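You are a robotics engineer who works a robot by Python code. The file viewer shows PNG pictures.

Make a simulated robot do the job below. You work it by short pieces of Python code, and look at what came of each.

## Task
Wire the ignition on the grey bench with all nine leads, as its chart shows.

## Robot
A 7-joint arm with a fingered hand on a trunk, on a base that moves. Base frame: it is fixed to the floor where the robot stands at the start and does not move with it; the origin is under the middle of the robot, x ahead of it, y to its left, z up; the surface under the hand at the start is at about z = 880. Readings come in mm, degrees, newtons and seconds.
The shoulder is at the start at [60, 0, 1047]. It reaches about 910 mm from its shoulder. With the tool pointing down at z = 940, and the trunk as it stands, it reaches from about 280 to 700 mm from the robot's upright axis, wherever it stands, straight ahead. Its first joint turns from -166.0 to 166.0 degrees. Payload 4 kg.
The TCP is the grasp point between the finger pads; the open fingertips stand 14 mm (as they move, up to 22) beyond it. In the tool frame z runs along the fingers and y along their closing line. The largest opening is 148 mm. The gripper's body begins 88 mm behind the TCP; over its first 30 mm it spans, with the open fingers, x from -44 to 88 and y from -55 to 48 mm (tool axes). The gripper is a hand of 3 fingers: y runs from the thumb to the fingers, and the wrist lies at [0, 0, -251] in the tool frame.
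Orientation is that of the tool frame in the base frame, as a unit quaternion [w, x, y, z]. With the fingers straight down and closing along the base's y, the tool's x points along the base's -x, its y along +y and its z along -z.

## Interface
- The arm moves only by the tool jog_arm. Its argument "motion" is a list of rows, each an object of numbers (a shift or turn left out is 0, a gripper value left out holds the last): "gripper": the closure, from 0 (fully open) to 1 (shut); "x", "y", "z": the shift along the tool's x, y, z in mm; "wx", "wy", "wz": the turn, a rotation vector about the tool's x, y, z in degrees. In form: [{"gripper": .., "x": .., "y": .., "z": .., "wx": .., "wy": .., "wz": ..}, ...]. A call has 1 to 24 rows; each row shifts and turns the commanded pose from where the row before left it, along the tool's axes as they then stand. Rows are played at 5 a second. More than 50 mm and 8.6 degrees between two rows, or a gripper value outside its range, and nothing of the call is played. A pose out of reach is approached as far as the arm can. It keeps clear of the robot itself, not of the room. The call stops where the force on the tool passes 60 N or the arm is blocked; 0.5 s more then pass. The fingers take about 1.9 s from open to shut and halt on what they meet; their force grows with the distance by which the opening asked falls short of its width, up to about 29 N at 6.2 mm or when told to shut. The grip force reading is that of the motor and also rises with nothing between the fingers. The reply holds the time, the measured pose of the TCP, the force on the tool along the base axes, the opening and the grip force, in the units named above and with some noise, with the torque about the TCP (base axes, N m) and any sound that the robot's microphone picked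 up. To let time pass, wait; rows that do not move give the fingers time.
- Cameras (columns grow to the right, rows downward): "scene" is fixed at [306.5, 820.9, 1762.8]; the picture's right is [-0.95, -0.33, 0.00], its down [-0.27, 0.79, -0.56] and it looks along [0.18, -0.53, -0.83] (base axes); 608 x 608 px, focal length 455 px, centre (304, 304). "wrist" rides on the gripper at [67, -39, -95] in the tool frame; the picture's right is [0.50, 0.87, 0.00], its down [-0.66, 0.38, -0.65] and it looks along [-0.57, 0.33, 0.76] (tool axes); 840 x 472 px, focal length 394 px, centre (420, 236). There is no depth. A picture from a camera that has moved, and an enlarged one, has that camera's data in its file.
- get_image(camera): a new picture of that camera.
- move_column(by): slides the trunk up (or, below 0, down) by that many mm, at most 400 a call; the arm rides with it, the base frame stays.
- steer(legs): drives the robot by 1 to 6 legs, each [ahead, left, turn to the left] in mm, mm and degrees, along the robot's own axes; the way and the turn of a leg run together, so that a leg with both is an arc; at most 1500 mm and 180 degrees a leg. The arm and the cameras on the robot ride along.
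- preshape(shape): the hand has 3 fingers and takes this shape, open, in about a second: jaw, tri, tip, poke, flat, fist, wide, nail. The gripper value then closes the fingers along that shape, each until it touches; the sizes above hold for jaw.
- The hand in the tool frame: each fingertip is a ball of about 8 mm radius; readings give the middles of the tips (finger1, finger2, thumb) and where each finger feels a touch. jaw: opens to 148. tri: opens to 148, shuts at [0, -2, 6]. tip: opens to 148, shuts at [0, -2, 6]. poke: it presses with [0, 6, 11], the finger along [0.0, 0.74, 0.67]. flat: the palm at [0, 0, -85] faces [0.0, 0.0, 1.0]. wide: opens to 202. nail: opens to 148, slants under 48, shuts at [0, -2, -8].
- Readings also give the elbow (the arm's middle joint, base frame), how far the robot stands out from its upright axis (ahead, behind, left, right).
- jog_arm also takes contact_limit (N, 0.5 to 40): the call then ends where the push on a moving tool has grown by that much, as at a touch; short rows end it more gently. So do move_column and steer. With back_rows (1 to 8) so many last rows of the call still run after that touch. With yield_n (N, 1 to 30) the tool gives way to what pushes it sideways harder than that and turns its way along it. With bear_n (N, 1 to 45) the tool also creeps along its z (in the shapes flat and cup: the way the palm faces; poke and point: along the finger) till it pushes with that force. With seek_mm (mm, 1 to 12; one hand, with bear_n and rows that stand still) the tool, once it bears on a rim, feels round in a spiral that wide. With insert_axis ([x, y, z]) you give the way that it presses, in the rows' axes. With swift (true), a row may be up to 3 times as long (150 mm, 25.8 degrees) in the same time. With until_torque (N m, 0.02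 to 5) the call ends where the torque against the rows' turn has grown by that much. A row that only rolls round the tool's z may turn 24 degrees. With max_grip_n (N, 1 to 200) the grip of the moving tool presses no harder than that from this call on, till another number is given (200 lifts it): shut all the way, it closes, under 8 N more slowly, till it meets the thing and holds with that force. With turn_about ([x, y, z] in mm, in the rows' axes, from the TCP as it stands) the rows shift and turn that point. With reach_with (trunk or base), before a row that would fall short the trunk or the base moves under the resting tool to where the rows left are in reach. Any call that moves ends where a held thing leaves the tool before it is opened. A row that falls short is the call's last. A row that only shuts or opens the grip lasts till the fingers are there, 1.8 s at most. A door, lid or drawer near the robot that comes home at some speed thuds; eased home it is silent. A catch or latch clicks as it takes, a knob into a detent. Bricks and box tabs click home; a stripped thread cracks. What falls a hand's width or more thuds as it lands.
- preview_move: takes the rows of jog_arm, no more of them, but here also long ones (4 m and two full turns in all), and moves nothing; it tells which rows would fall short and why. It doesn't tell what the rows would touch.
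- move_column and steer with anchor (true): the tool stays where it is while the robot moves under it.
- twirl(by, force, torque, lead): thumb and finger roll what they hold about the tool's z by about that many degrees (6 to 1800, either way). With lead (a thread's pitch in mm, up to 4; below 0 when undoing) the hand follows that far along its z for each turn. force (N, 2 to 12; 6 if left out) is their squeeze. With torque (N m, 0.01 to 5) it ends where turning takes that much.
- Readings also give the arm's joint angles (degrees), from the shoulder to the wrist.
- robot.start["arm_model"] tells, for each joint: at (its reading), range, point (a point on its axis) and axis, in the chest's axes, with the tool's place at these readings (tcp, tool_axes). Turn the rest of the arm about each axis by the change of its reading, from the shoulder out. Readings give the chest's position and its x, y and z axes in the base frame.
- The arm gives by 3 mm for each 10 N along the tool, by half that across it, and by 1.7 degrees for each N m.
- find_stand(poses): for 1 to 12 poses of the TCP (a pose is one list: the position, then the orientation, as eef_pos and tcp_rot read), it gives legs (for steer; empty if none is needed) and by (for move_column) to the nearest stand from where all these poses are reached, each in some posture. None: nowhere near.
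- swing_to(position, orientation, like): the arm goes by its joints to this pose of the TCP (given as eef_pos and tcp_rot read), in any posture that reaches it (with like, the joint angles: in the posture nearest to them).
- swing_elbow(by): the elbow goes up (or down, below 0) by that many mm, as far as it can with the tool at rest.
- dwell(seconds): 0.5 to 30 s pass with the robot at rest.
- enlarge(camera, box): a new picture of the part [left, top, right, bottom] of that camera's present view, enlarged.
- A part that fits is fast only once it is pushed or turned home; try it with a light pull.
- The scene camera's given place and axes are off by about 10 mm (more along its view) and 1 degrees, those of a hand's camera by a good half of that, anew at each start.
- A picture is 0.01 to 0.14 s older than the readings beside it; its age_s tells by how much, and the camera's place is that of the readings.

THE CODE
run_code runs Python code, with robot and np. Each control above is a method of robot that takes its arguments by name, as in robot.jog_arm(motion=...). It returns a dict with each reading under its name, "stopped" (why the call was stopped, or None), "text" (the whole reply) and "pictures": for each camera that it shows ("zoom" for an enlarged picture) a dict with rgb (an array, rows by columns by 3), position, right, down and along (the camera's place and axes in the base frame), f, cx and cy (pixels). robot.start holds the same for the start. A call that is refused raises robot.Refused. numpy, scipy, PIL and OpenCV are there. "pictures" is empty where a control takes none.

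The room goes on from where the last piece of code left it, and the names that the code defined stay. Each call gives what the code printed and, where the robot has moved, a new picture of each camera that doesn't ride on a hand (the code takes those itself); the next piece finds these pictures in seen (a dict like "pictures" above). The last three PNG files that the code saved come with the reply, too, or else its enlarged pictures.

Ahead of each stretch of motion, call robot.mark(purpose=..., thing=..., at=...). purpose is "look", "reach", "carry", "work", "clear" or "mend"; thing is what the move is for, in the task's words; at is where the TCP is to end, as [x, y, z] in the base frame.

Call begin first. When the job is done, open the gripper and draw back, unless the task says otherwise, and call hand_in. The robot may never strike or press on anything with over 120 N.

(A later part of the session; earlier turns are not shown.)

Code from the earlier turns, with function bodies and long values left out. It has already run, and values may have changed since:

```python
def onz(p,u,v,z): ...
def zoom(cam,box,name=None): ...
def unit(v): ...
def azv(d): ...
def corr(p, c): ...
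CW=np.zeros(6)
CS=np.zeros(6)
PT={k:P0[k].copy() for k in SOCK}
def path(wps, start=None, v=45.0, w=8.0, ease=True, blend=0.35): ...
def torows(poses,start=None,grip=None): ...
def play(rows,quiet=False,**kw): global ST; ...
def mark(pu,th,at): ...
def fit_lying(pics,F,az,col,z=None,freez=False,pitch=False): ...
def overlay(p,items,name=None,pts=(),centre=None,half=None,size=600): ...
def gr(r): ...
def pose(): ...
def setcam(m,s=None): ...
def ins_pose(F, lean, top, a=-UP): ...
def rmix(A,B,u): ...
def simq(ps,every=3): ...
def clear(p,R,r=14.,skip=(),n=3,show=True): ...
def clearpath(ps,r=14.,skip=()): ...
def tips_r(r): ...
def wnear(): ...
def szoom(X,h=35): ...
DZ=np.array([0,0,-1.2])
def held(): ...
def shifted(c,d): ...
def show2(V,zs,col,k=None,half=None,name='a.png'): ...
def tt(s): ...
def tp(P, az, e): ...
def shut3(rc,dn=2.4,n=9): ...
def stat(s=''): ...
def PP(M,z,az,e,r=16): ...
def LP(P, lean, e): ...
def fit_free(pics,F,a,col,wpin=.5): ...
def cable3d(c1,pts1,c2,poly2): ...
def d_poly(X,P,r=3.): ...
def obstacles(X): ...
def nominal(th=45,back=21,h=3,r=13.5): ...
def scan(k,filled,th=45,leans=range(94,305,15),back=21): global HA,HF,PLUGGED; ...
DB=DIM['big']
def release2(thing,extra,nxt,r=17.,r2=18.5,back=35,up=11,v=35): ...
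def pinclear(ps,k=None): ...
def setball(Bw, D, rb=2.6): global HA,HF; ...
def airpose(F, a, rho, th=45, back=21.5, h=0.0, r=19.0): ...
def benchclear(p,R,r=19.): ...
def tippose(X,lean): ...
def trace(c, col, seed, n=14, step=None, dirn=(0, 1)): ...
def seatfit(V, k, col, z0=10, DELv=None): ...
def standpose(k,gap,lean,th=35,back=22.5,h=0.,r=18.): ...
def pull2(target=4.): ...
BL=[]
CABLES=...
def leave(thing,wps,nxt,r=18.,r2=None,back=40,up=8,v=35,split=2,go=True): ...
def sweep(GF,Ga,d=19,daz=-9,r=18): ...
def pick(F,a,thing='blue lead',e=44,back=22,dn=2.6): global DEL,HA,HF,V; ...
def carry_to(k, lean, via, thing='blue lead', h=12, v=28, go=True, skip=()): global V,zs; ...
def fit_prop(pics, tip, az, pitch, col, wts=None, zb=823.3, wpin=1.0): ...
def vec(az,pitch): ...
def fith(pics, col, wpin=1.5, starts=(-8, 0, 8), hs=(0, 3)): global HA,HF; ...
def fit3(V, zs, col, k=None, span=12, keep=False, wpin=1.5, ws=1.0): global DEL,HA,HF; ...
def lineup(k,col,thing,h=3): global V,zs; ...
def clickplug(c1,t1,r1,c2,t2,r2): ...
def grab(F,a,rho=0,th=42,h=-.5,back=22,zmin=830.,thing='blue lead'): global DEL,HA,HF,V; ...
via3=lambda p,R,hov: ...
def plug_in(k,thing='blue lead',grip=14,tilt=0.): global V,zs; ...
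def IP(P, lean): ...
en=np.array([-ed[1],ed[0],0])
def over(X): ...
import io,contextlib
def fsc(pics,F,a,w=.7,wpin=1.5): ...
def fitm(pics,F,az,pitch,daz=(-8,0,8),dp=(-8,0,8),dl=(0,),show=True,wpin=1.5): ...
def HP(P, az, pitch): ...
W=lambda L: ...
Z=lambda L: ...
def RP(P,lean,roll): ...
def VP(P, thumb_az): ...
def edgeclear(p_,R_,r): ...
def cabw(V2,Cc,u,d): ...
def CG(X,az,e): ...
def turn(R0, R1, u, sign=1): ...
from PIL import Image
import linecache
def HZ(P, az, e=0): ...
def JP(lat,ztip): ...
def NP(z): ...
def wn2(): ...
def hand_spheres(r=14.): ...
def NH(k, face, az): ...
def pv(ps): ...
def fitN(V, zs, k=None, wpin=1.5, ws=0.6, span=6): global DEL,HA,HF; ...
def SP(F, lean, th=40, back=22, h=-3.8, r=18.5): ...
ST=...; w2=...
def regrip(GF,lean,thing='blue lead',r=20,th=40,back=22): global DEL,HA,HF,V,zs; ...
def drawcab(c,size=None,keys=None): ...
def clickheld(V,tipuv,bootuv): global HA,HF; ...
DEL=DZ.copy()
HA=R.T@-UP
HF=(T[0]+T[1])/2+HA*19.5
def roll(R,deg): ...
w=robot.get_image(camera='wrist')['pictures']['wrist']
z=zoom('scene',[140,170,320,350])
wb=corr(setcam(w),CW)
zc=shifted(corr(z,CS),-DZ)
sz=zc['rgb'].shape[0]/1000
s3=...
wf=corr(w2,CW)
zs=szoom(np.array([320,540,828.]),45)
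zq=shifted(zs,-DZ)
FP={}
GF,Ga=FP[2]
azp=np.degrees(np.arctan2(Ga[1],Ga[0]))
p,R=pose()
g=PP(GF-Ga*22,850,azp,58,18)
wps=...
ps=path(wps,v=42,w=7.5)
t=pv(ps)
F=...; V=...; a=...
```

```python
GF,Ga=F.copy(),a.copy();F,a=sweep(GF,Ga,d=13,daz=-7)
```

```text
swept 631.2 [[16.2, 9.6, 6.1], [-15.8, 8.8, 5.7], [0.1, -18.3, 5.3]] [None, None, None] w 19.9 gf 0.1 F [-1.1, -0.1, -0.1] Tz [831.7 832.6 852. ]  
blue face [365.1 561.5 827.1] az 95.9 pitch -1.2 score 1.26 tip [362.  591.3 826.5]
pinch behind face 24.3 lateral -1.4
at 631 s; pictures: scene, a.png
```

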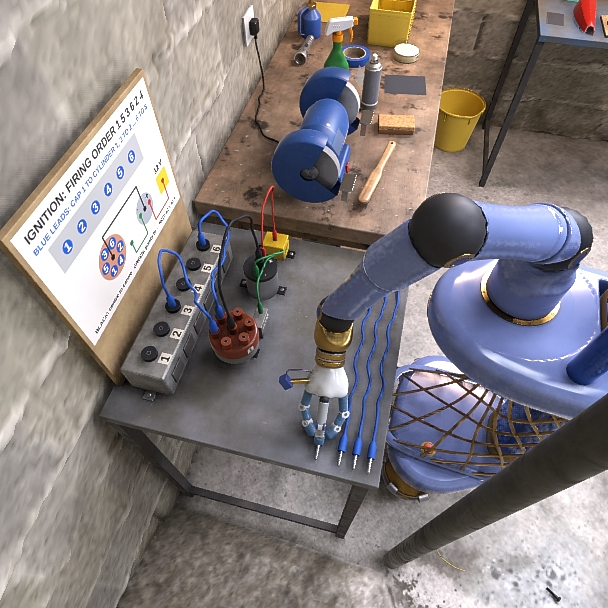

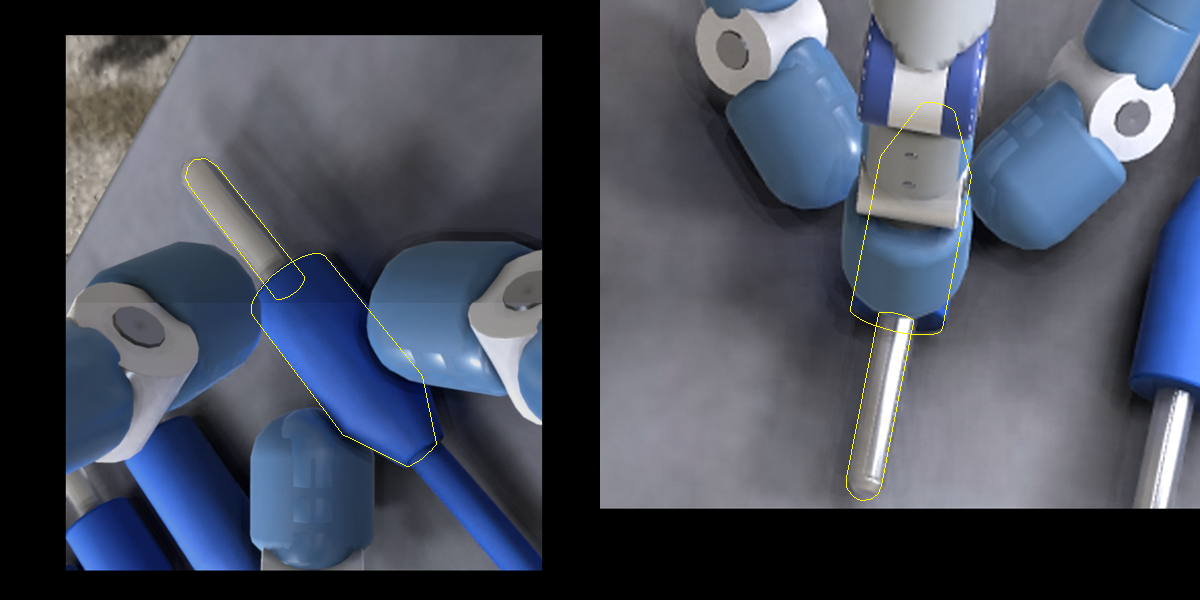

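```python
def to_edge(F,a,x=385.,az=98.):
    global V,zs
    F=np.r_[F[:2],828.3];a=unit(np.r_[a[:2],0])
    g=airpose(F,a,0,th=44,h=0,back=20.5,r=18.5);T=g[0]+np.array(ST['fingertips'])@g[1].T;g=(g[0]+[0,0,max(829.8-T[:2,2].min(),0)],g[1])
    mark('reach','blue lead',g[0]);r_=play(torows(path([g],v=4.5,w=4)),quiet=True,contact_limit=4);stat('in')
    play([dict(gripper=gr(13.6)),dict()],quiet=True,max_grip_n=7);stat('shut')
    p,R=pose();T=np.array(ST['fingertips']);Mt=(T[0]+T[1])/2;M0=p+R@Mt
    Ff=np.array([x,650,0.]);Ff=Ff+en*(58-over(Ff));Mf=Ff-azv(az)*20.5
    def at(M,z,e): Rn=tp([0,0,0],az,e)[1];return np.r_[M[:2],z]-Rn@Mt,Rn
    wps=[at(M0*.6+Mf*.4,M0[2]+.8,45),at(Mf-azv(az)*16,M0[2],48),at(Mf,827.,54)]
    ps=path(wps,v=20,w=4);t=pv(ps)
    if 'every row' not in t: print(t);return
    mark('carry','blue lead',ps[-1][0]);r_=play(torows(ps),quiet=True);stat('out')
    if r_['stopped']: return
    play([dict(gripper=gr(19.5))]+[dict()]*4,quiet=True);stat('open')
    V=wnear();zs=szoom(Ff+[0,0,815],32)
    F,a=fitm([V,shifted(zs,-DZ)],Ff+[0,-2,812],az,-25,daz=(-4,4),dp=(-10,0,10));print(over(F));return F,a
F,a=to_edge(F,a)
```

```text
in 631.9 [[16.2, 9.6, 6.1], [-15.8, 8.8, 5.7], [0.1, -18.3, 5.3]] [None, None, None] w 19.9 gf 0.1 F [0.7, 0.1, 0.6] Tz [830.5 831.3 851.2]  
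shut 633.1 [[14.1, 4.8, 4.5], [-11.7, 2.7, 4.1], [0.1, -9.8, 3.0]] [[8.5, 5.9, 6.3], [-5.4, 3.7, 4.8], [-1.5, -3.9, 7.8]] w 15.9 gf 6.8 F [0.7, 0.8, -0.1] Tz [835.  836.8 846.6]  
out 635.2 [[14.2, 6.2, 4.7], [-13.2, 3.9, 5.3], [0.2, -12.2, 4.8]] [[7.9, 7.9, 6.5], [-7.9, 6.4, 6.1], None] w 15.6 gf 4.7 F [0.1, -0.5, -0.6] Tz [825.5 826.2 836.2]  
open 636.8 [[17.7, 10.8, 5.7], [-16.8, 10.0, 5.4], [0.0, -19.2, 5.5]] [None, None, None] w 22.2 gf 0.1 F [0.6, 0.0, 0.6] Tz [821.4 822.  839.2]  
face [386.7 666.1 810.6] az 92.6 pitch -13.6 tip [385.4 695.2 803.6] [1.76, 1.76, 1.76, 1.67, 1.27]
53.57141347396488
at 637 s; pictures: scene, a.png
```

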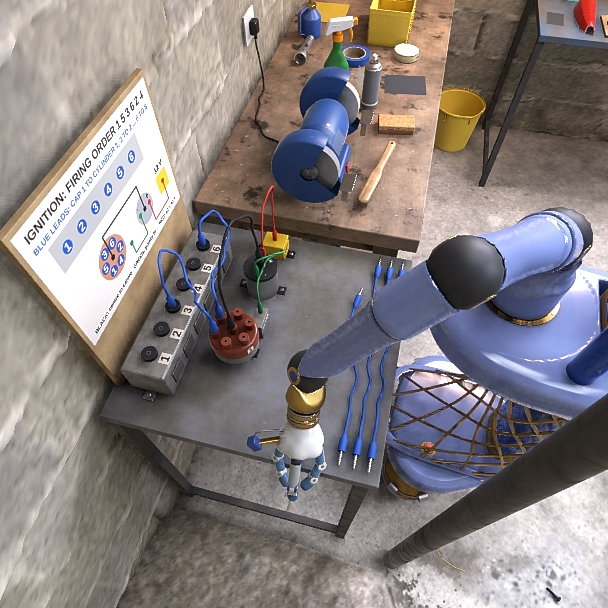

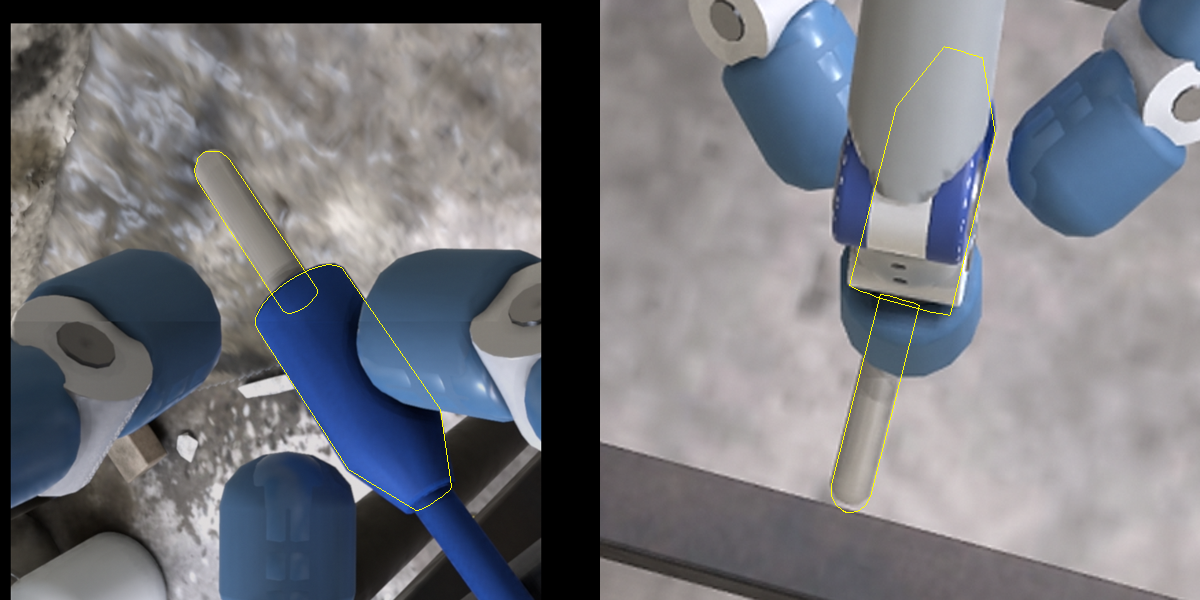

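```python
for th in(40,44,48):
    g=airpose(F,a,0,th=th,h=-5,back=22.5,r=18.5);print(th,edgeclear(*g,19.5))
def deep(F,a,th=40,h=-5.,back=22.5,rho=0):
    global HF,HA,DEL,V
    g=airpose(F,a,rho,th=th,h=h,back=back,r=18.5)
    mark('reach','blue lead',g[0]);r_=play(torows(path([g],v=4.5,w=4)),quiet=True,contact_limit=4);stat('in')
    play([dict(gripper=gr(13.)),dict(),dict()],quiet=True,max_grip_n=9);stat('shut')
    p,R=pose();DEL=DZ.copy();HF=R.T@(F-p);HA=R.T@a
    V=wnear();h_=fith([V],'blue',hs=(-4,-1));show2(V,None,'blue');return h_
```

```text
40 (-1.4, 'f1-mid')
44 (0.1, 'f1-mid')
48 (1.6, 'f1-mid')
at 637 s; pictures: none, as the robot has not moved
```

```python
h_=deep(F,a,th=44,h=-4.5,back=22.5)
```

```text
in 638.1 [[17.7, 10.8, 5.7], [-16.8, 10.0, 5.4], [0.0, -19.2, 5.5]] [[34.7, 27.8, -16.0], None, None] w 22.3 gf 0.0 F [0.3, 0.2, 1.2] Tz [811.5 812.1 827.7]  
shut 639.4 [[13.2, 7.4, 5.1], [-13.6, 7.1, 4.8], [-0.5, -11.1, 4.3]] [[6.8, 6.0, 5.1], [-8.3, 6.8, 5.3], [-1.1, -5.8, 7.6]] w 15.7 gf 9.3 F [-0.3, 0.2, -0.1] Tz [813.4 813.7 823.9]  
held: h -1.8 side -0.5 theta 40.3 yaw 4.2 grip 19.8 scores [1.79, 1.73, 1.78, 1.79, 1.78, 1.73]
at 640 s; pictures: scene, a.png
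```

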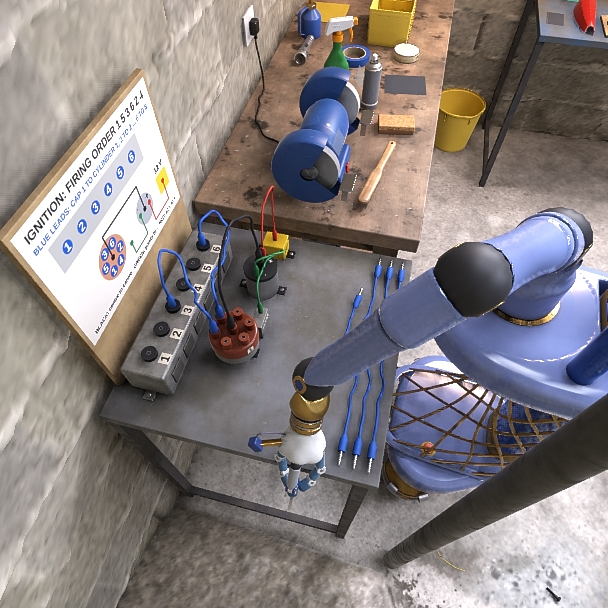

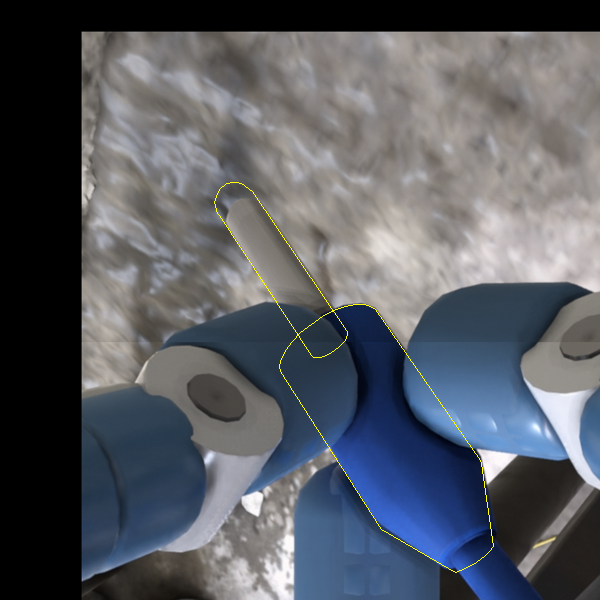

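```python
CABLES['red']=[[626,100,905],[622,100,1000],[612,118,1062],[615,150,1060],[620,183,1000],[619,191,940]]
CABLES['green']=[[615,247,940],[609,247,962],[588,215,958],[562,186,945],[585,185,930],[604,219,928],[598,273,939],[585,310,935],[580,320,905]]
CABLES['black']=[[609,404,965],[612,403,995],[616,399,1026],[618,396,1048],[621,383,1074],[623,370,1090],[625,358,1103],[627,320,1122],[626,275,1120],[622,240,1085],[620,228,1040],[618,220,1000],[618,219,965]]
k='cap2'
for lean in(205,215,222,230,240):
    g=ins_pose(PT[k]-DEL,lean,'thumb');print(lean,end=' ');clear(*g,r=14,n=3,skip=('t'+k,'cap'))
    g=ins_pose(PT[k]+[0,0,42]-DEL,lean,'thumb');print('    ',end=' ');clear(*g,r=14,n=2)
p,R=pose();lean=220;hov=ins_pose(PT[k]+[0,0,42]-DEL,lean,'thumb')
wps=[(p+[0,4,45],R),(np.array([440,580,950.]),rmix(R,hov[1],.3)),(np.array([505,420,1015.]),rmix(R,hov[1],.8)),(hov[0]+azv(lean)*50+[0,0,18],hov[1]),hov]
ps=path(wps,v=30,w=7);clearpath(ps,14);pinclear(ps);simq(ps,2);print(pv(ps+[ins_pose(PT[k]-DEL,lean,'thumb')]))
```

```text
205 [(2.5, 'plug capc', 'f1-tip'), (5.6, 'cable black', 'f1-tip'), (14.4, 'tcap4', 'thumb-tip')]
     [(6.2, 'cable black', 'f1-tip'), (24.7, 'plug capc', 'f1-tip')]
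215 [(6.7, 'plug capc', 'f1-tip'), (10.3, 'cable black', 'f1-tip'), (13.5, 'cable green', 'thumb-mid')]
     [(11.2, 'cable black', 'f1-tip'), (25.5, 'cable blue6', 'f2-tip')]
222 [(6.8, 'cable green', 'thumb-mid'), (9.5, 'plug capc', 'f1-tip'), (13.7, 'cable black', 'f1-tip')]
     [(14.6, 'cable black', 'f1-tip'), (24.3, 'cable blue6', 'f2-tip')]
230 [(-1.1, 'cable green', 'thumb-mid'), (12.3, 'plug capc', 'f1-tip'), (17.3, 'tcap4', 'f1-tip')]
     [(17.5, 'cable black', 'f1-tip'), (23.0, 'cable blue6', 'f2-tip')]
240 [(-7.0, 'cable green', 'thumb-mid'), (13.4, 'cable blue6', 'f2-mid'), (15.4, 'plug cap6', 'f2-tip')]
     [(20.6, 'cable blue6', 'f2-tip'), (20.9, 'cable black', 'f1-tip')]
clearance [184, 193, 189, 184, 178, 173, 169, 167, 156, 143, 131, 119, 108, 100, 94, 91, 89, 84, 74, 65, 59, 60, 54, 41, 22, 14]
[(13.6, 'cable black', 'f1-tip'), (24.6, 'cable blue6', 'f2-tip'), (26.0, 'plug capc', 'f1-tip')]
pin clearance [285, 284, 273, 259, 245, 231, 217, 203, 189, 175, 162, 149, 137, 124, 112, 103, 93, 82, 70, 59, 46, 38, 34, 25, 13, 10]
[387.8 649.9 836.2] [-61.  57. -23.  96.  91.  38.  59.] 0.0 elbow [ 205.   431.2 1299.9] wrist [ 392.9  515.6 1048.2] cam [455.2 634.8 937.5]
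[395.7 641.6 879.2] [-64.  52. -26.  97.  83.  40.  61.] 0.0 elbow [ 190.5  421.5 1327.5] wrist [ 398.6  514.  1095.3] cam [457.3 635.4 985. ]
[412.1 618.7 905.5] [-65.  49. -30.  98.  75.  41.  55.] 0.0 elbow [ 182.6  412.6 1344.7] wrist [ 408.   504.4 1128.9] cam [ 458.5  629.3 1018.5]
[428.4 595.6 931.2] [-66.  45. -34.  99.  68.  41.  47.] 0.0 elbow [ 175.1  402.2 1361.2] wrist [ 413.9  493.3 1160. ] cam [ 455.9  620.1 1048.2]
[443.2 569.6 951.7] [-66.  42. -35. 101.  62.  40.  37.] 0.0 elbow [ 169.4  389.4 1377. ] wrist [ 415.6  477.5 1183.6] cam [ 449.2  604.5 1069.1]
[456.1 540.4 966.1] [-65.  38. -36. 104.  58.  36.  24.] 0.0 elbow [ 166.   373.5 1392.7] wrist [ 413.6  456.  1198.6] cam [ 439.3  581.4 1080.4]
[468.4 510.2 978.4] [-63.  34. -35. 108.  55.  31.  10.] 0.0 elbow [ 164.6  353.4 1408.3] wrist [ 409.9  430.4 1209.1] cam [ 428.7  552.6 1086.3]
[480.7 479.9 990.7] [-59.  30. -33. 112.  54.  26.  -6.] 0.0 elbow [ 165.3  328.7 1423.3] wrist [ 406.   401.6 1217.2] cam [ 419.3  519.2 1089.3]
[ 493.   449.6 1003. ] [-52.  25. -28. 116.  55.  21. -25.] 0.0 elbow [ 168.1  299.1 1436.8] wrist [ 402.8  369.5 1223.1] cam [ 412.4  481.2 1089.8]
[ 508.7  416.9 1011.9] [-40.  22. -19. 119.  62.  17. -51.] 0.0 elbow [ 176.2  266.  1445.7] wrist [ 404.8  331.9 1223.9] cam [ 412.4  436.8 1085.1]
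[ 535.6  376.4 1009.9] [-26.  22. -11. 120.  79.  17. -88.] 0.0 elbow [ 196.4  237.5 1443.9] wrist [ 420.2  283.5 1212.5] cam [ 428.   381.2 1068.6]
[ 566.1  336.9 1004.3] [ -18.   26.  -11.  118.   90.   23. -117.] 0.0 elbow [ 220.1  222.  1434. ] wrist [ 442.6  234.  1197.1] cam [ 452.4  324.8 1048.8]
[600.3 356.7 989.5] [ -19.   32.  -10.  111.   89.   23. -116.] 0.0 elbow [ 248.5  234.4 1412.6] wrist [ 476.   252.3 1180.9] cam [ 486.2  342.1 1032. ]
[606.6 362.  986.5] [ -19.   33.  -10.  109.   89.   23. -115.] 0.0 elbow [ 253.4  237.5 1408. ] wrist [ 482.3  257.6 1177.9] cam [ 492.6  347.4 1029. ]
every row is in reach
at 643 s; pictures: scene
```

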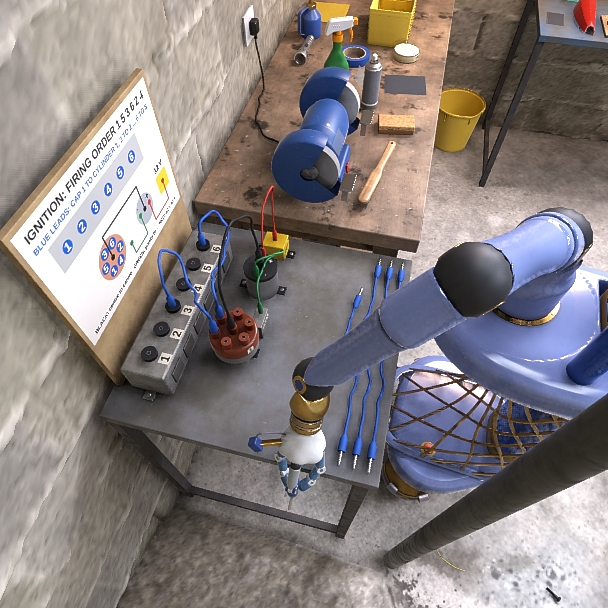

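```python
def views(box=(160,230,400,470)):
    global w,z,wb,zc,sz
    w=robot.get_image(camera='wrist')['pictures']['wrist'];Image.fromarray(w['rgb']).resize((1260,708),Image.LANCZOS).save('b.png')
    z=zoom('scene',list(box));Image.fromarray(z['rgb']).resize((1000,1000),Image.LANCZOS).save('c.png')
    wb=corr(setcam(w),CW);zc=shifted(corr(z,CS),-DZ);sz=zc['rgb'].shape[0]/1000
p,R=pose();lean=216;hov=ins_pose(PT[k]+[0,0,42]-DEL,lean,'thumb')
wps=[(p+[0,4,45],R),(np.array([440,580,950.]),rmix(R,hov[1],.3)),(np.array([505,420,1015.]),rmix(R,hov[1],.8)),(hov[0]+azv(lean)*45+[0,0,16],hov[1])]
ps=path(wps,v=30,w=7);t=pv(ps);print(t)
if 'every row' in t:
    mark('carry','blue lead',hov[0]);play(torows(ps),quiet=True);stat('near')
    V=wnear();show2(V,None,'blue');views()
```

```text
every row is in reach
near 648.8 [[12.2, 6.4, 4.3], [-13.9, 4.9, 5.4], [-0.2, -9.7, 4.7]] [[5.3, 6.5, 4.3], [-8.9, 6.4, 4.7], [-0.6, -4.7, 7.7]] w 12.7 gf 9.3 F [0.1, 0.3, 0.3] Tz [1002.8 1003.   993.2]
at 649 s; pictures: scene, a.png, b.png, c.png
```

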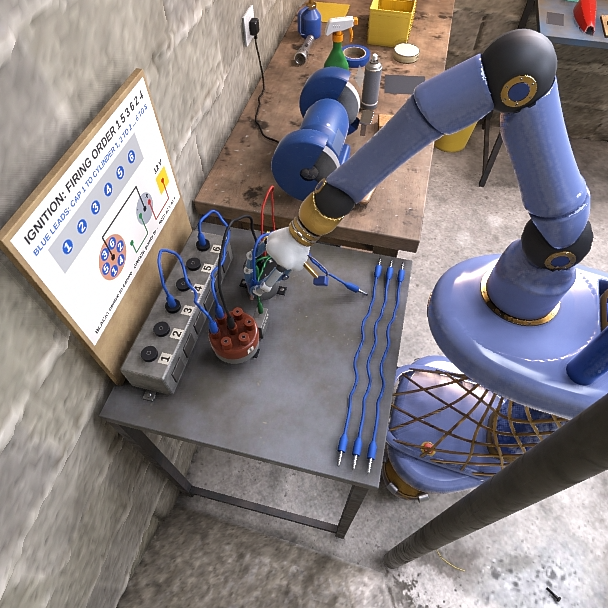

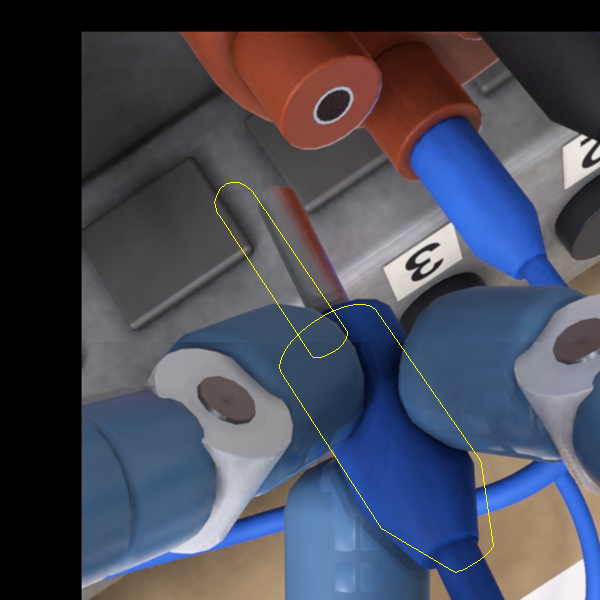

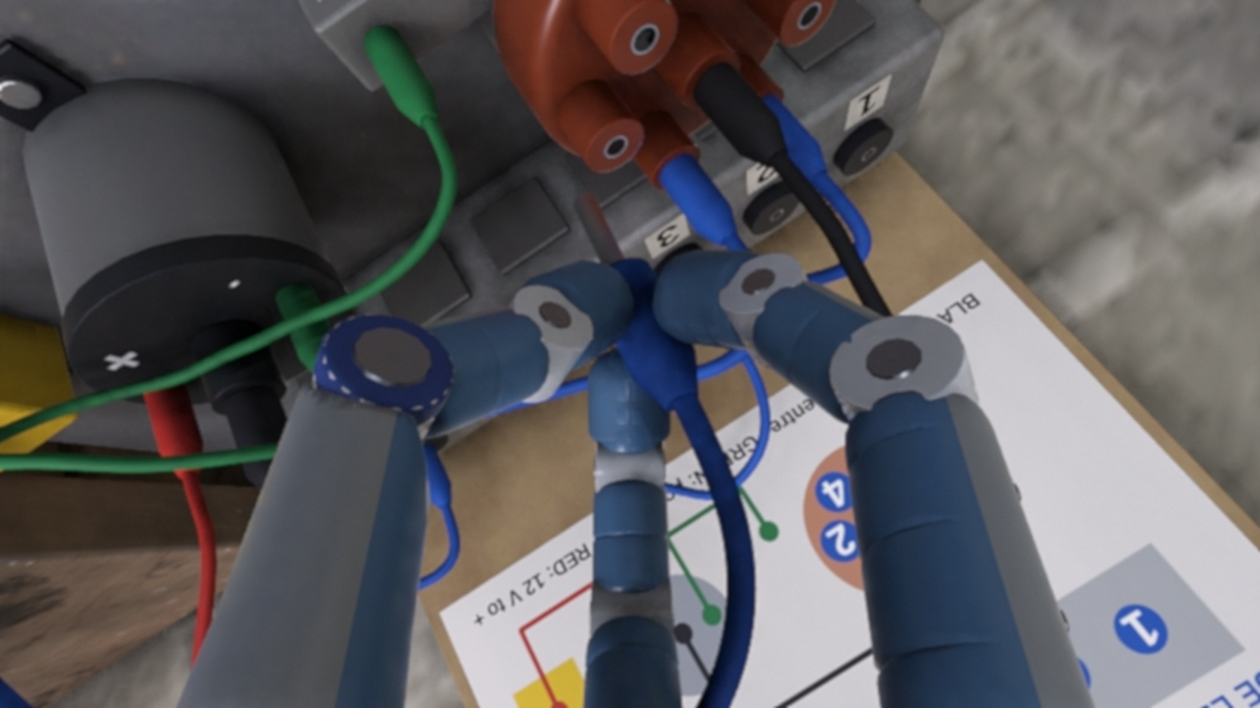

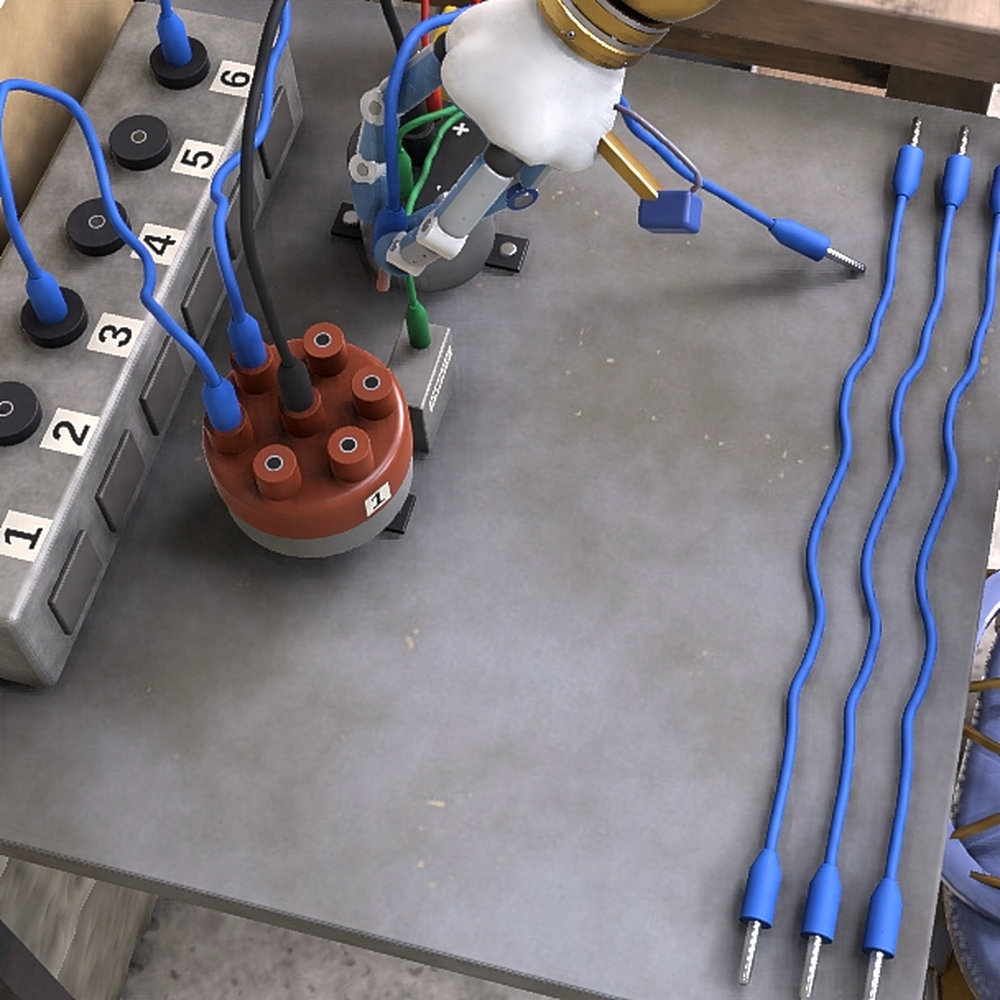

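```python
fith([V],'blue',starts=(-8,0,8),hs=(-2,0));zs=szoom(held()[0]-[0,0,10],25);fit3(V,zs,'blue',None,span=6);show2(V,zs,'blue',name='b.png')
hov=ins_pose(PT[k]+[0,0,41]-DEL,lean,'thumb');ps=path([hov],v=14,w=4);clearpath(ps,13);pinclear(ps);clear(*ins_pose(PT[k]-DEL,lean,'thumb'),r=13,n=4,skip=('t'+k,'cap'))
```

```text
held: h -1.2 side 0.3 theta 29.8 yaw 4.9 grip 19.4 scores [1.79, 1.82, 1.51, 1.82, 1.89, 1.87]
fit: change [-0.0, -0.1, 0.1, -0.5, 1.0, 0.1] scores [2.25, 2.1600000858306885] [4.4, 4.4, 4.4, 4.4, 3.01] theta 28.8 grip 19.3 off [0.3, -1.1, -0.6] DEL [ 0.1  0.  -1.2] | tip [583.9 344.8 953.1] tilt [8.3, 7.4]
clearance [50, 36, 23, 14, 10]
[(9.5, 'cable black', 'f1-tip'), (24.2, 'cable blue6', 'f2-tip'), (25.6, 'plug capc', 'f1-tip')]
pin clearance [30, 21, 14, 11, 9]
[(5.4, 'plug capc', 'f1-tip'), (8.8, 'cable black', 'f1-tip'), (16.4, 'cable green', 'thumb-mid'), (18.5, 'cable blue6', 'f2-mid')]
at 649 s; pictures: b.png
```

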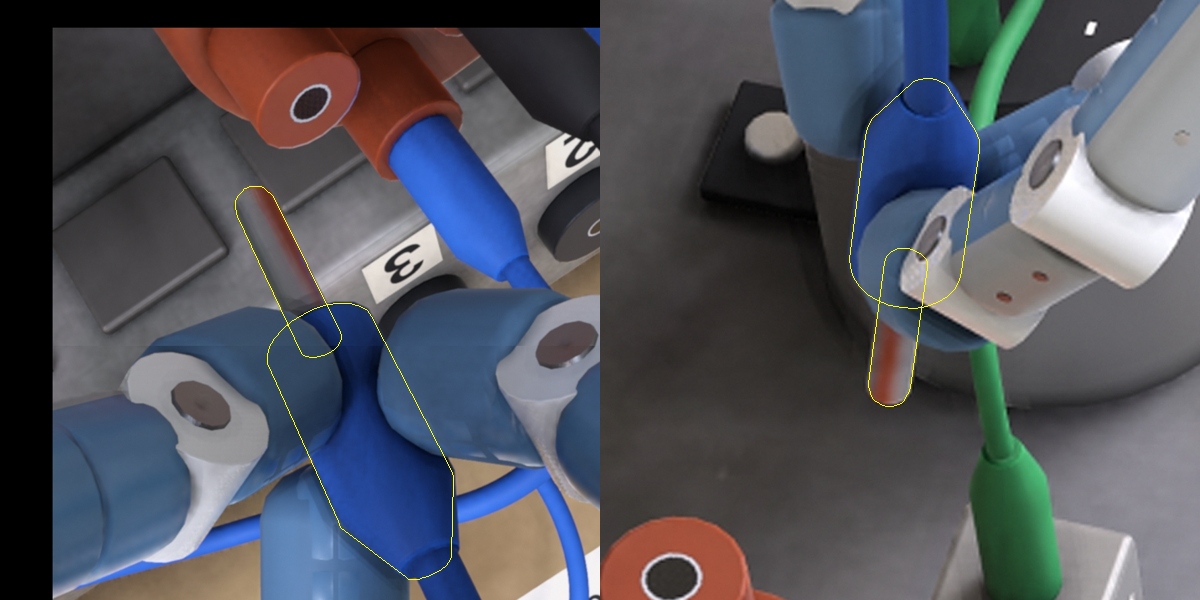

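```python
lean=219;hov=ins_pose(PT[k]+[0,0,37]-DEL,lean,'thumb');ps=path([(hov[0]+azv(lean)*14+[0,0,7],hov[1]),hov],v=13,w=4);t=pv(ps);print(t)
if 'every row' in t:
    mark('carry','blue lead',hov[0]);play(torows(ps),quiet=True);stat('hover')
    V=wnear();zs=szoom(held()[0]-[0,0,10],25);fit3(V,zs,'blue',k,span=6);show2(V,zs,'blue',k)
```

```text
every row is in reach
hover 650.3 [[12.2, 6.4, 4.3], [-13.9, 4.9, 5.4], [-0.2, -9.7, 4.7]] [[6.0, 6.1, 5.1], [-8.3, 5.9, 4.4], [0.4, -4.7, 7.7]] w 12.6 gf 9.1 F [-0.4, -0.3, -1.0] Tz [982.3 982.6 975.2]  
cap2 ring 0.95 [-0.1  1.9  0. ]
fit: change [-0.0, 0.4, 0.1, 0.5, 0.2, -0.1] scores [1.8300000429153442, 1.7999999523162842] [3.63, 3.62, 3.36, 2.92, 2.81] theta 28.6 grip 19.4 off [0.2, -0.8, -0.4] DEL [ 0.1 -1.9 -1.2] | tip [-0.7  1.3  7.3] tilt [-0.2, 0.6]
at 650 s; pictures: scene, a.png
```

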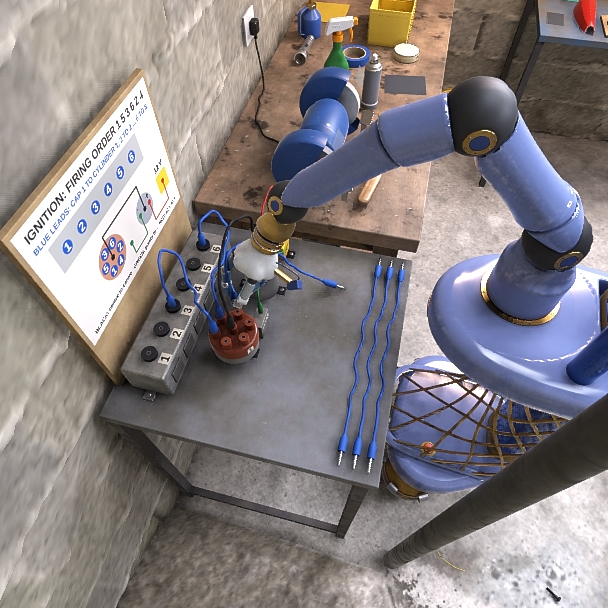

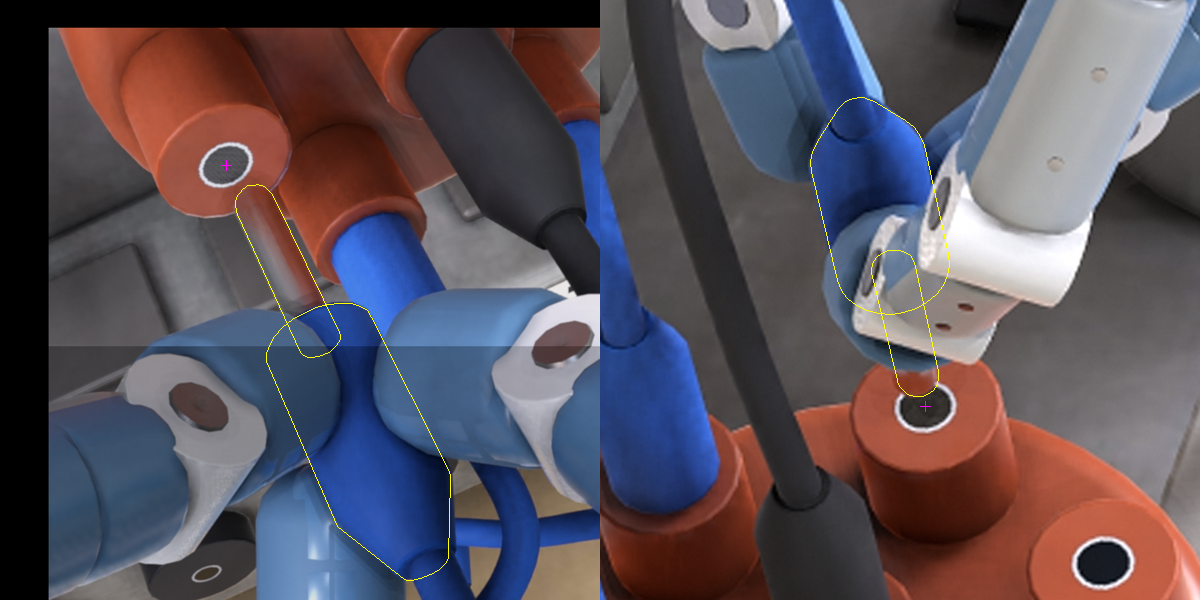

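```python
ok=plug_in('cap2',tilt=0.);print(ok);views()
```

```text
tip from hole [ -0.1  -1.  -11.5] [-0.4, 0.3, 1.8] 
  down 20.2 F [-3.2, -1.3, 10.8] gf 13.1 heard: snap 
 654.0 [[11.0, 6.9, 4.9], [-13.8, 6.9, 4.5], [0.4, -6.5, 3.1]] [[5.8, 6.9, 4.9], [-8.2, 7.5, 4.7], [0.0, -2.8, 6.1]] w 12.6 gf 13.1 F [-3.2, -1.3, 10.8] Tz [943.  945.3 939. ]  heard: snap
  pull: up 1.7 F [-1.7, -1.6, -7.5] [-1.46, -0.93, -6.17]  
True
at 655 s; pictures: scene, a.png, b.png, c.png
```

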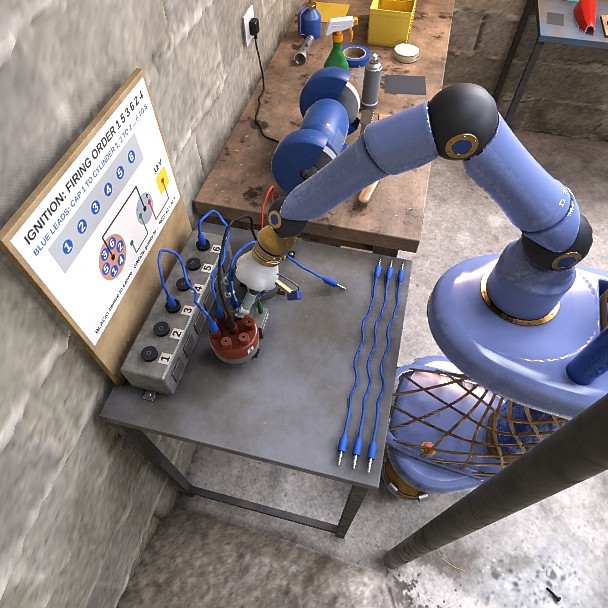

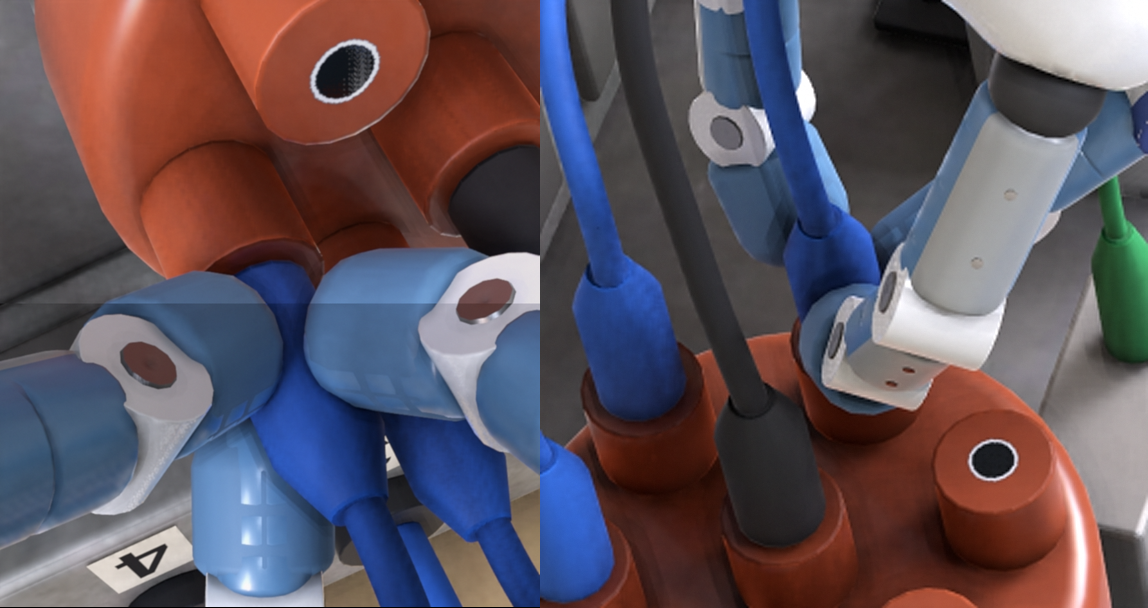

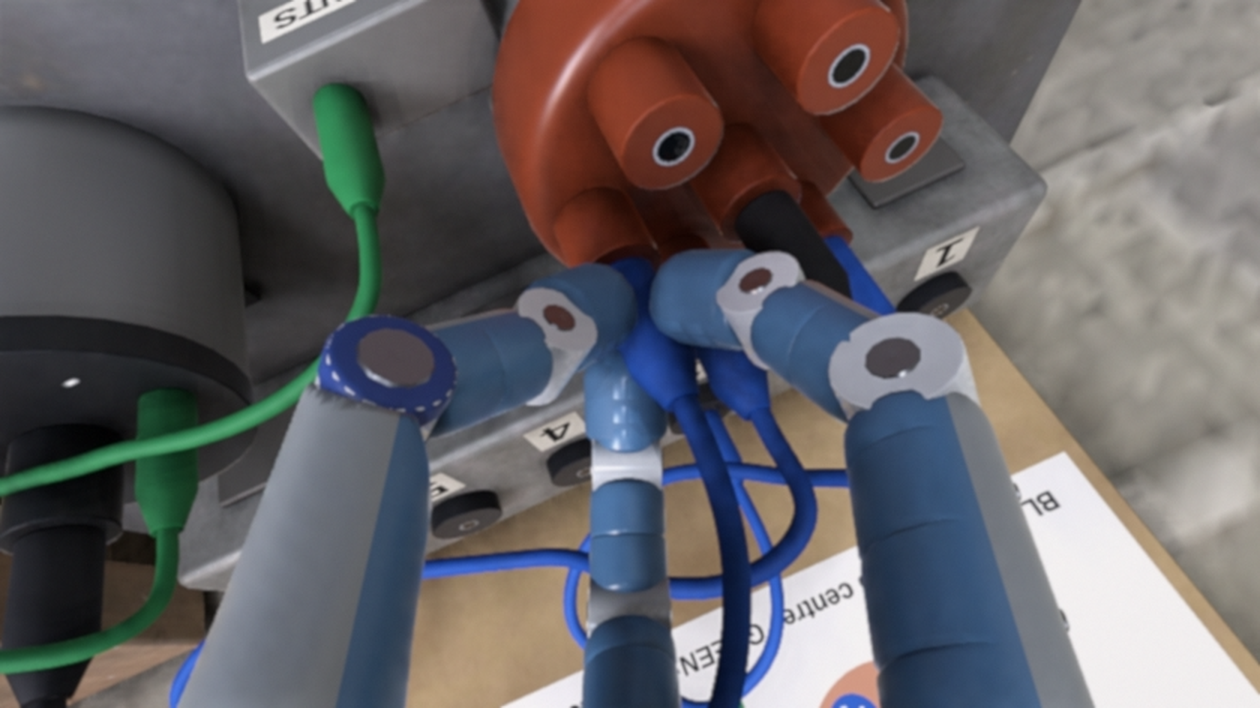

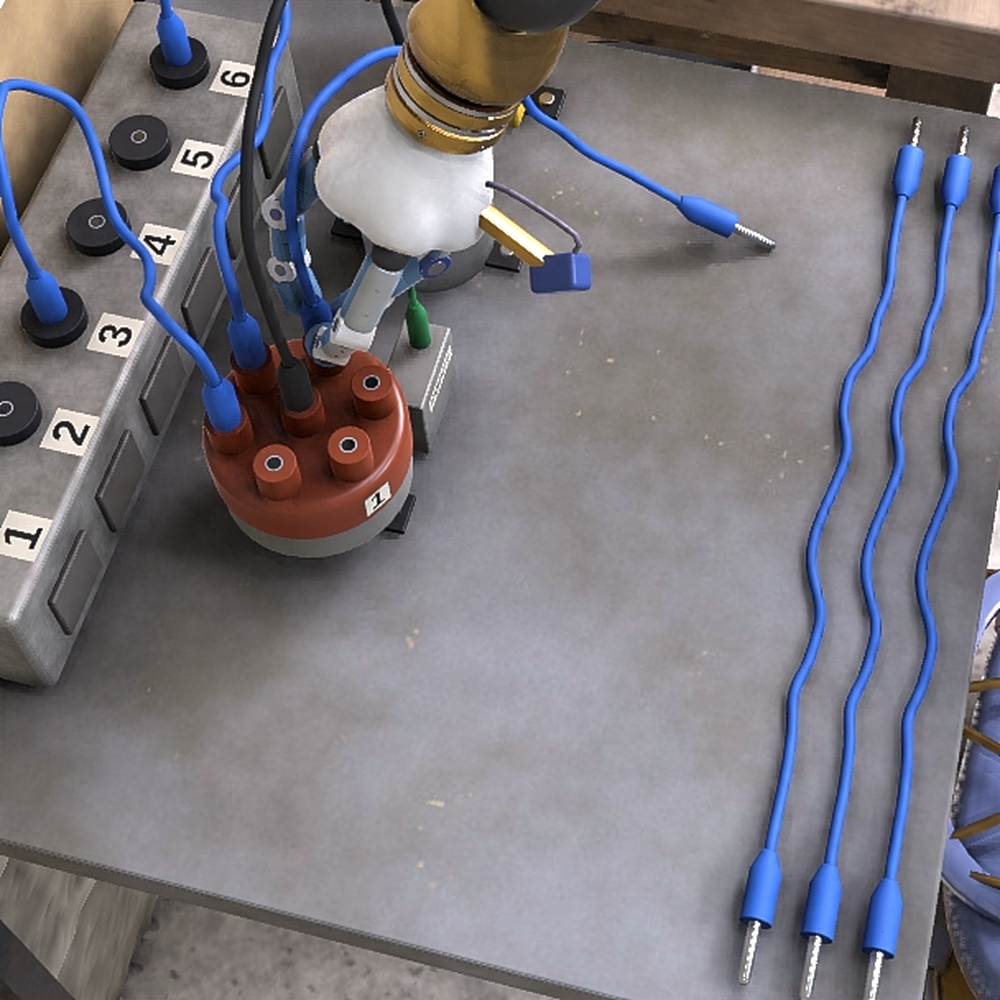

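```python
W=lambda L:[(x/1.5,y/1.5) for x,y in L];Z=lambda L:[(x*sz,y*sz) for x,y in L]
A=cable3d(wb,W([(688,402),(715,455),(735,530),(738,620),(727,700)]),zc,Z([(312,300),(297,250),(292,190),(305,130),(340,80),(395,52)]))
tipP=onz(zc,772*sz,246*sz,823.5);print(tipP)
zs=szoom(tipP+[25,0,12],25);zq=shifted(zs,-DZ)
best=[]
for az_,pt_ in((180,-25),(195,-30),(170,-20)):
    F,a=fit_prop([zq],tipP,az_,pt_,'blue');best.append((fsc([zq],F,a),F,a))
best.sort(key=lambda t:-t[0]);_,F,a=best[0];overlay(zq,[(F,a,DB)],'a.png',centre=F,half=50)
# the rest of the cable: along the scene rays, between the known ends
for u in Z([(340,80),(395,52),(528,103),(580,148),(682,202)]):
    print([onz(zc,*u,h_).round()[:2].tolist() for h_ in(860,900,950,1000,1040)])
```

```text
[612.7 366.9 961.8] 0.8
[612.3 367.9 974.5] 0.1
[615.2 365.  989.5] 0.1
[ 618.7  358.7 1004.2] 0.2
[ 621.7  350.7 1015.8] 0.0
[416.8 162.3 823.5]
blue face [442.3 162.9 833.4] az 182.5 pitch -21.8 scores [2.0, 2.0, 1.47]
blue face [442.7 163.9 835.3] az 186.8 pitch -26.2 scores [1.98, 1.47, 1.48]
blue face [442.7 164.  835.3] az 186.3 pitch -26.1 scores [1.97, 1.96, 1.91]
[[701.0, 148.0], [683.0, 179.0], [661.0, 217.0], [639.0, 255.0], [621.0, 285.0]]
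[[677.0, 116.0], [660.0, 148.0], [639.0, 188.0], [619.0, 228.0], [602.0, 260.0]]
[[584.0, 130.0], [571.0, 161.0], [555.0, 200.0], [540.0, 239.0], [527.0, 271.0]]
[[542.0, 154.0], [531.0, 184.0], [518.0, 222.0], [505.0, 260.0], [494.0, 290.0]]
[[472.0, 174.0], [464.0, 203.0], [455.0, 240.0], [445.0, 277.0], [437.0, 306.0]]
at 655 s; pictures: a.png
```

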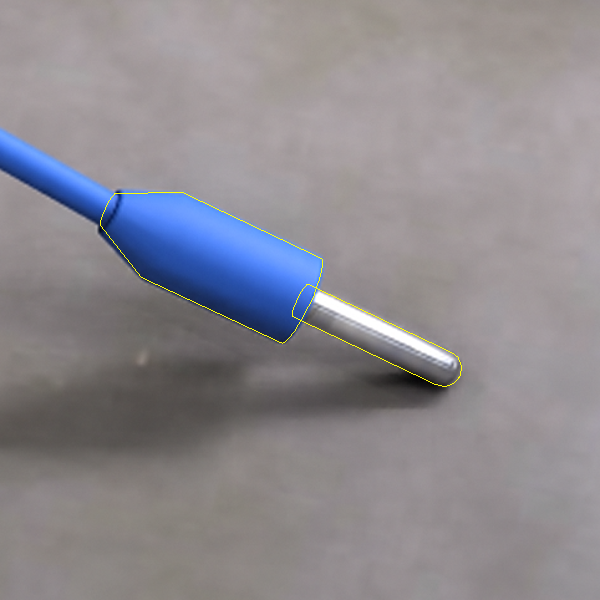

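```python
GF,Ga=np.array([442.5,163.5,834.5]),vec(185,-24)
CABLES['blue2']=[[612,367,962],[612,368,975],[615,365,990],[619,359,1004],[622,351,1016],[622,325,1035],[621,290,1042],[613,252,1028],[595,220,992],[560,192,940],[530,183,899],[500,172,868]]
p,R=pose();clear(p,R,14,n=4,skip=('plug cap2','tcap2'))
for rho in(-15,0,15):
    for th in(40,46,52):
        g=airpose(GF,Ga,rho,th=th,h=-5,back=22.5,r=18.5);print(rho,th,(g[0]+np.array(tips_r(19))@g[1].T)[:,2].round(),end=' ');clear(*g,19,n=3)
g=airpose(GF,Ga,0,th=46,h=-5,back=22.5,r=18.5);pre=(g[0]+[-8,0,32],g[1])
ps0=[(p+[0,0,.5],R),(p+azv(219)*3+[0,0,1],R),(p+azv(219)*12+[0,0,2],R)]
wps=[(p+azv(219)*24+[0,0,3],R),(p+azv(219)*24+[-65,0,14],R),(np.array([450,265,940.]),rmix(R,g[1],.6)),(pre[0]+[-10,8,25],g[1]),pre]
ps=path(wps,start=ps0[-1],v=22,w=7);clearpath(ps0+ps,17.5,skip=('plug cap2','tcap2'));simq(ps,4);print(pv(ps0+ps+[g]))
```

```text
[(-3.8, 'cable blue2', 'f2-prox'), (6.9, 'plug capc', 'f1-tip'), (10.3, 'cable black', 'f1-tip'), (13.6, 'cable green', 'thumb-mid')]
-15 40 [843. 835. 851.] [(-10.2, 'cable red', 'wrist'), (15.4, 'cable blue2', 'f1-palm'), (25.4, 'cable green', 'palm')]
-15 46 [843. 835. 848.] [(14.7, 'cable red', 'wrist'), (21.6, 'cable blue2', 'f1-prox'), (37.7, 'cable green', 'f1-palm')]
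-15 52 [843. 835. 846.] [(23.2, 'cable blue2', 'f1-mid'), (40.5, 'cable red', 'wrist'), (48.4, 'cable green', 'f1-palm')]
0 40 [839. 839. 851.] [(5.1, 'cable red', 'wrist'), (14.2, 'cable blue2', 'f1-palm'), (17.7, 'cable green', 'palm')]
0 46 [839. 839. 849.] [(23.3, 'cable blue2', 'f1-prox'), (29.2, 'cable red', 'wrist'), (31.7, 'cable green', 'palm')]
0 52 [839. 839. 846.] [(24.6, 'cable blue2', 'f1-mid'), (45.1, 'cable green', 'palm'), (54.7, 'cable red', 'wrist')]
15 40 [835. 843. 851.] [(7.2, 'cable black', 'wrist'), (12.4, 'cable blue2', 'palm'), (15.4, 'cable green', 'palm')]
15 46 [835. 843. 848.] [(24.8, 'cable blue2', 'palm'), (29.6, 'cable green', 'palm'), (31.9, 'cable black', 'wrist')]
15 52 [835. 843. 846.] [(26.3, 'cable blue2', 'f1-mid'), (43.4, 'cable green', 'palm'), (57.7, 'cable black', 'wrist')]
clearance [-4, -3, 4, 11, 21, 33, 41, 46, 52, 63, 75, 73, 69, 62, 54, 47, 45, 43, 35, 30]
[(-4.3, 'cable blue2', 'f2-prox'), (5.7, 'plug capc', 'f1-tip'), (8.9, 'cable black', 'f1-tip')]
[589.4 348.1 949.4] [-19.  36.  -7. 105.  53.  21. -82.] 0.0 elbow [ 266.   239.1 1397. ] wrist [ 496.4  272.2 1169.9] cam [ 482.9  338.7 1009.4]
[513.3 335.2 957.5] [-24.  27. -11. 119.  52.  18. -77.] 0.0 elbow [ 219.8  238.3 1430.6] wrist [ 431.4  270.7 1185.9] cam [ 410.8  334.  1024.9]
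[463.1 278.4 943.2] [-39.  31. -33. 116.  33.  38. -42.] 0.0 elbow [ 216.3  282.6 1418.6] wrist [ 449.6  259.9 1193.1] cam [ 393.2  314.  1037.4]
[443.8 205.6 917.4] [-34.  43. -38. 106.  29.  56. -31.] 0.0 elbow [ 268.8  291.2 1374.2] wrist [ 501.2  209.7 1161.7] cam [ 415.5  265.4 1020.6]
[450.4 164.9 879.9] [-27.  53. -37.  98.  30.  62. -29.] 0.0 elbow [ 313.6  281.  1327. ] wrist [ 535.9  172.4 1115.7] cam [440.4 231.3 982.5]
every row is in reach
at 655 s; pictures: scene
```

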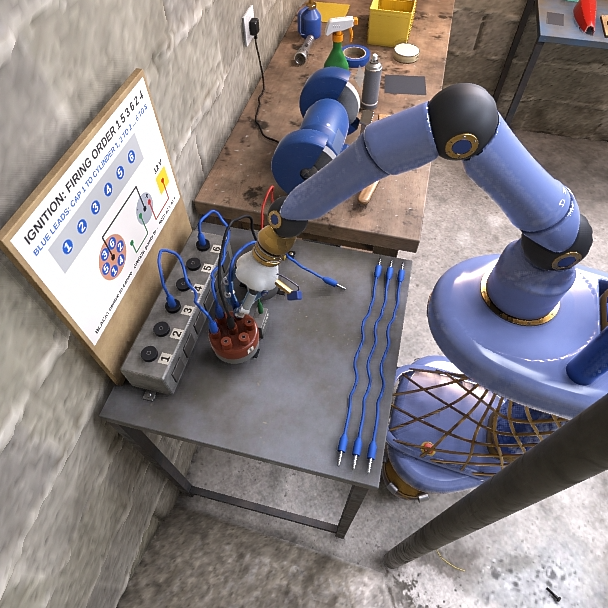

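```python
mark('clear','blue lead',ps[5][0]);r_=play(torows([ps0[0]]+ps0+ps[:6],grip=gr(17.5)),quiet=True);stat('left');views()
```

```text
left 659.0 [[14.9, 8.5, 6.0], [-15.0, 9.0, 5.8], [-0.2, -17.6, 6.0]] [None, None, None] w 19.1 gf 0.0 F [-1.0, -0.2, -0.4] Tz [953.6 954.4 944.9]
at 659 s; pictures: scene, b.png, c.png
```

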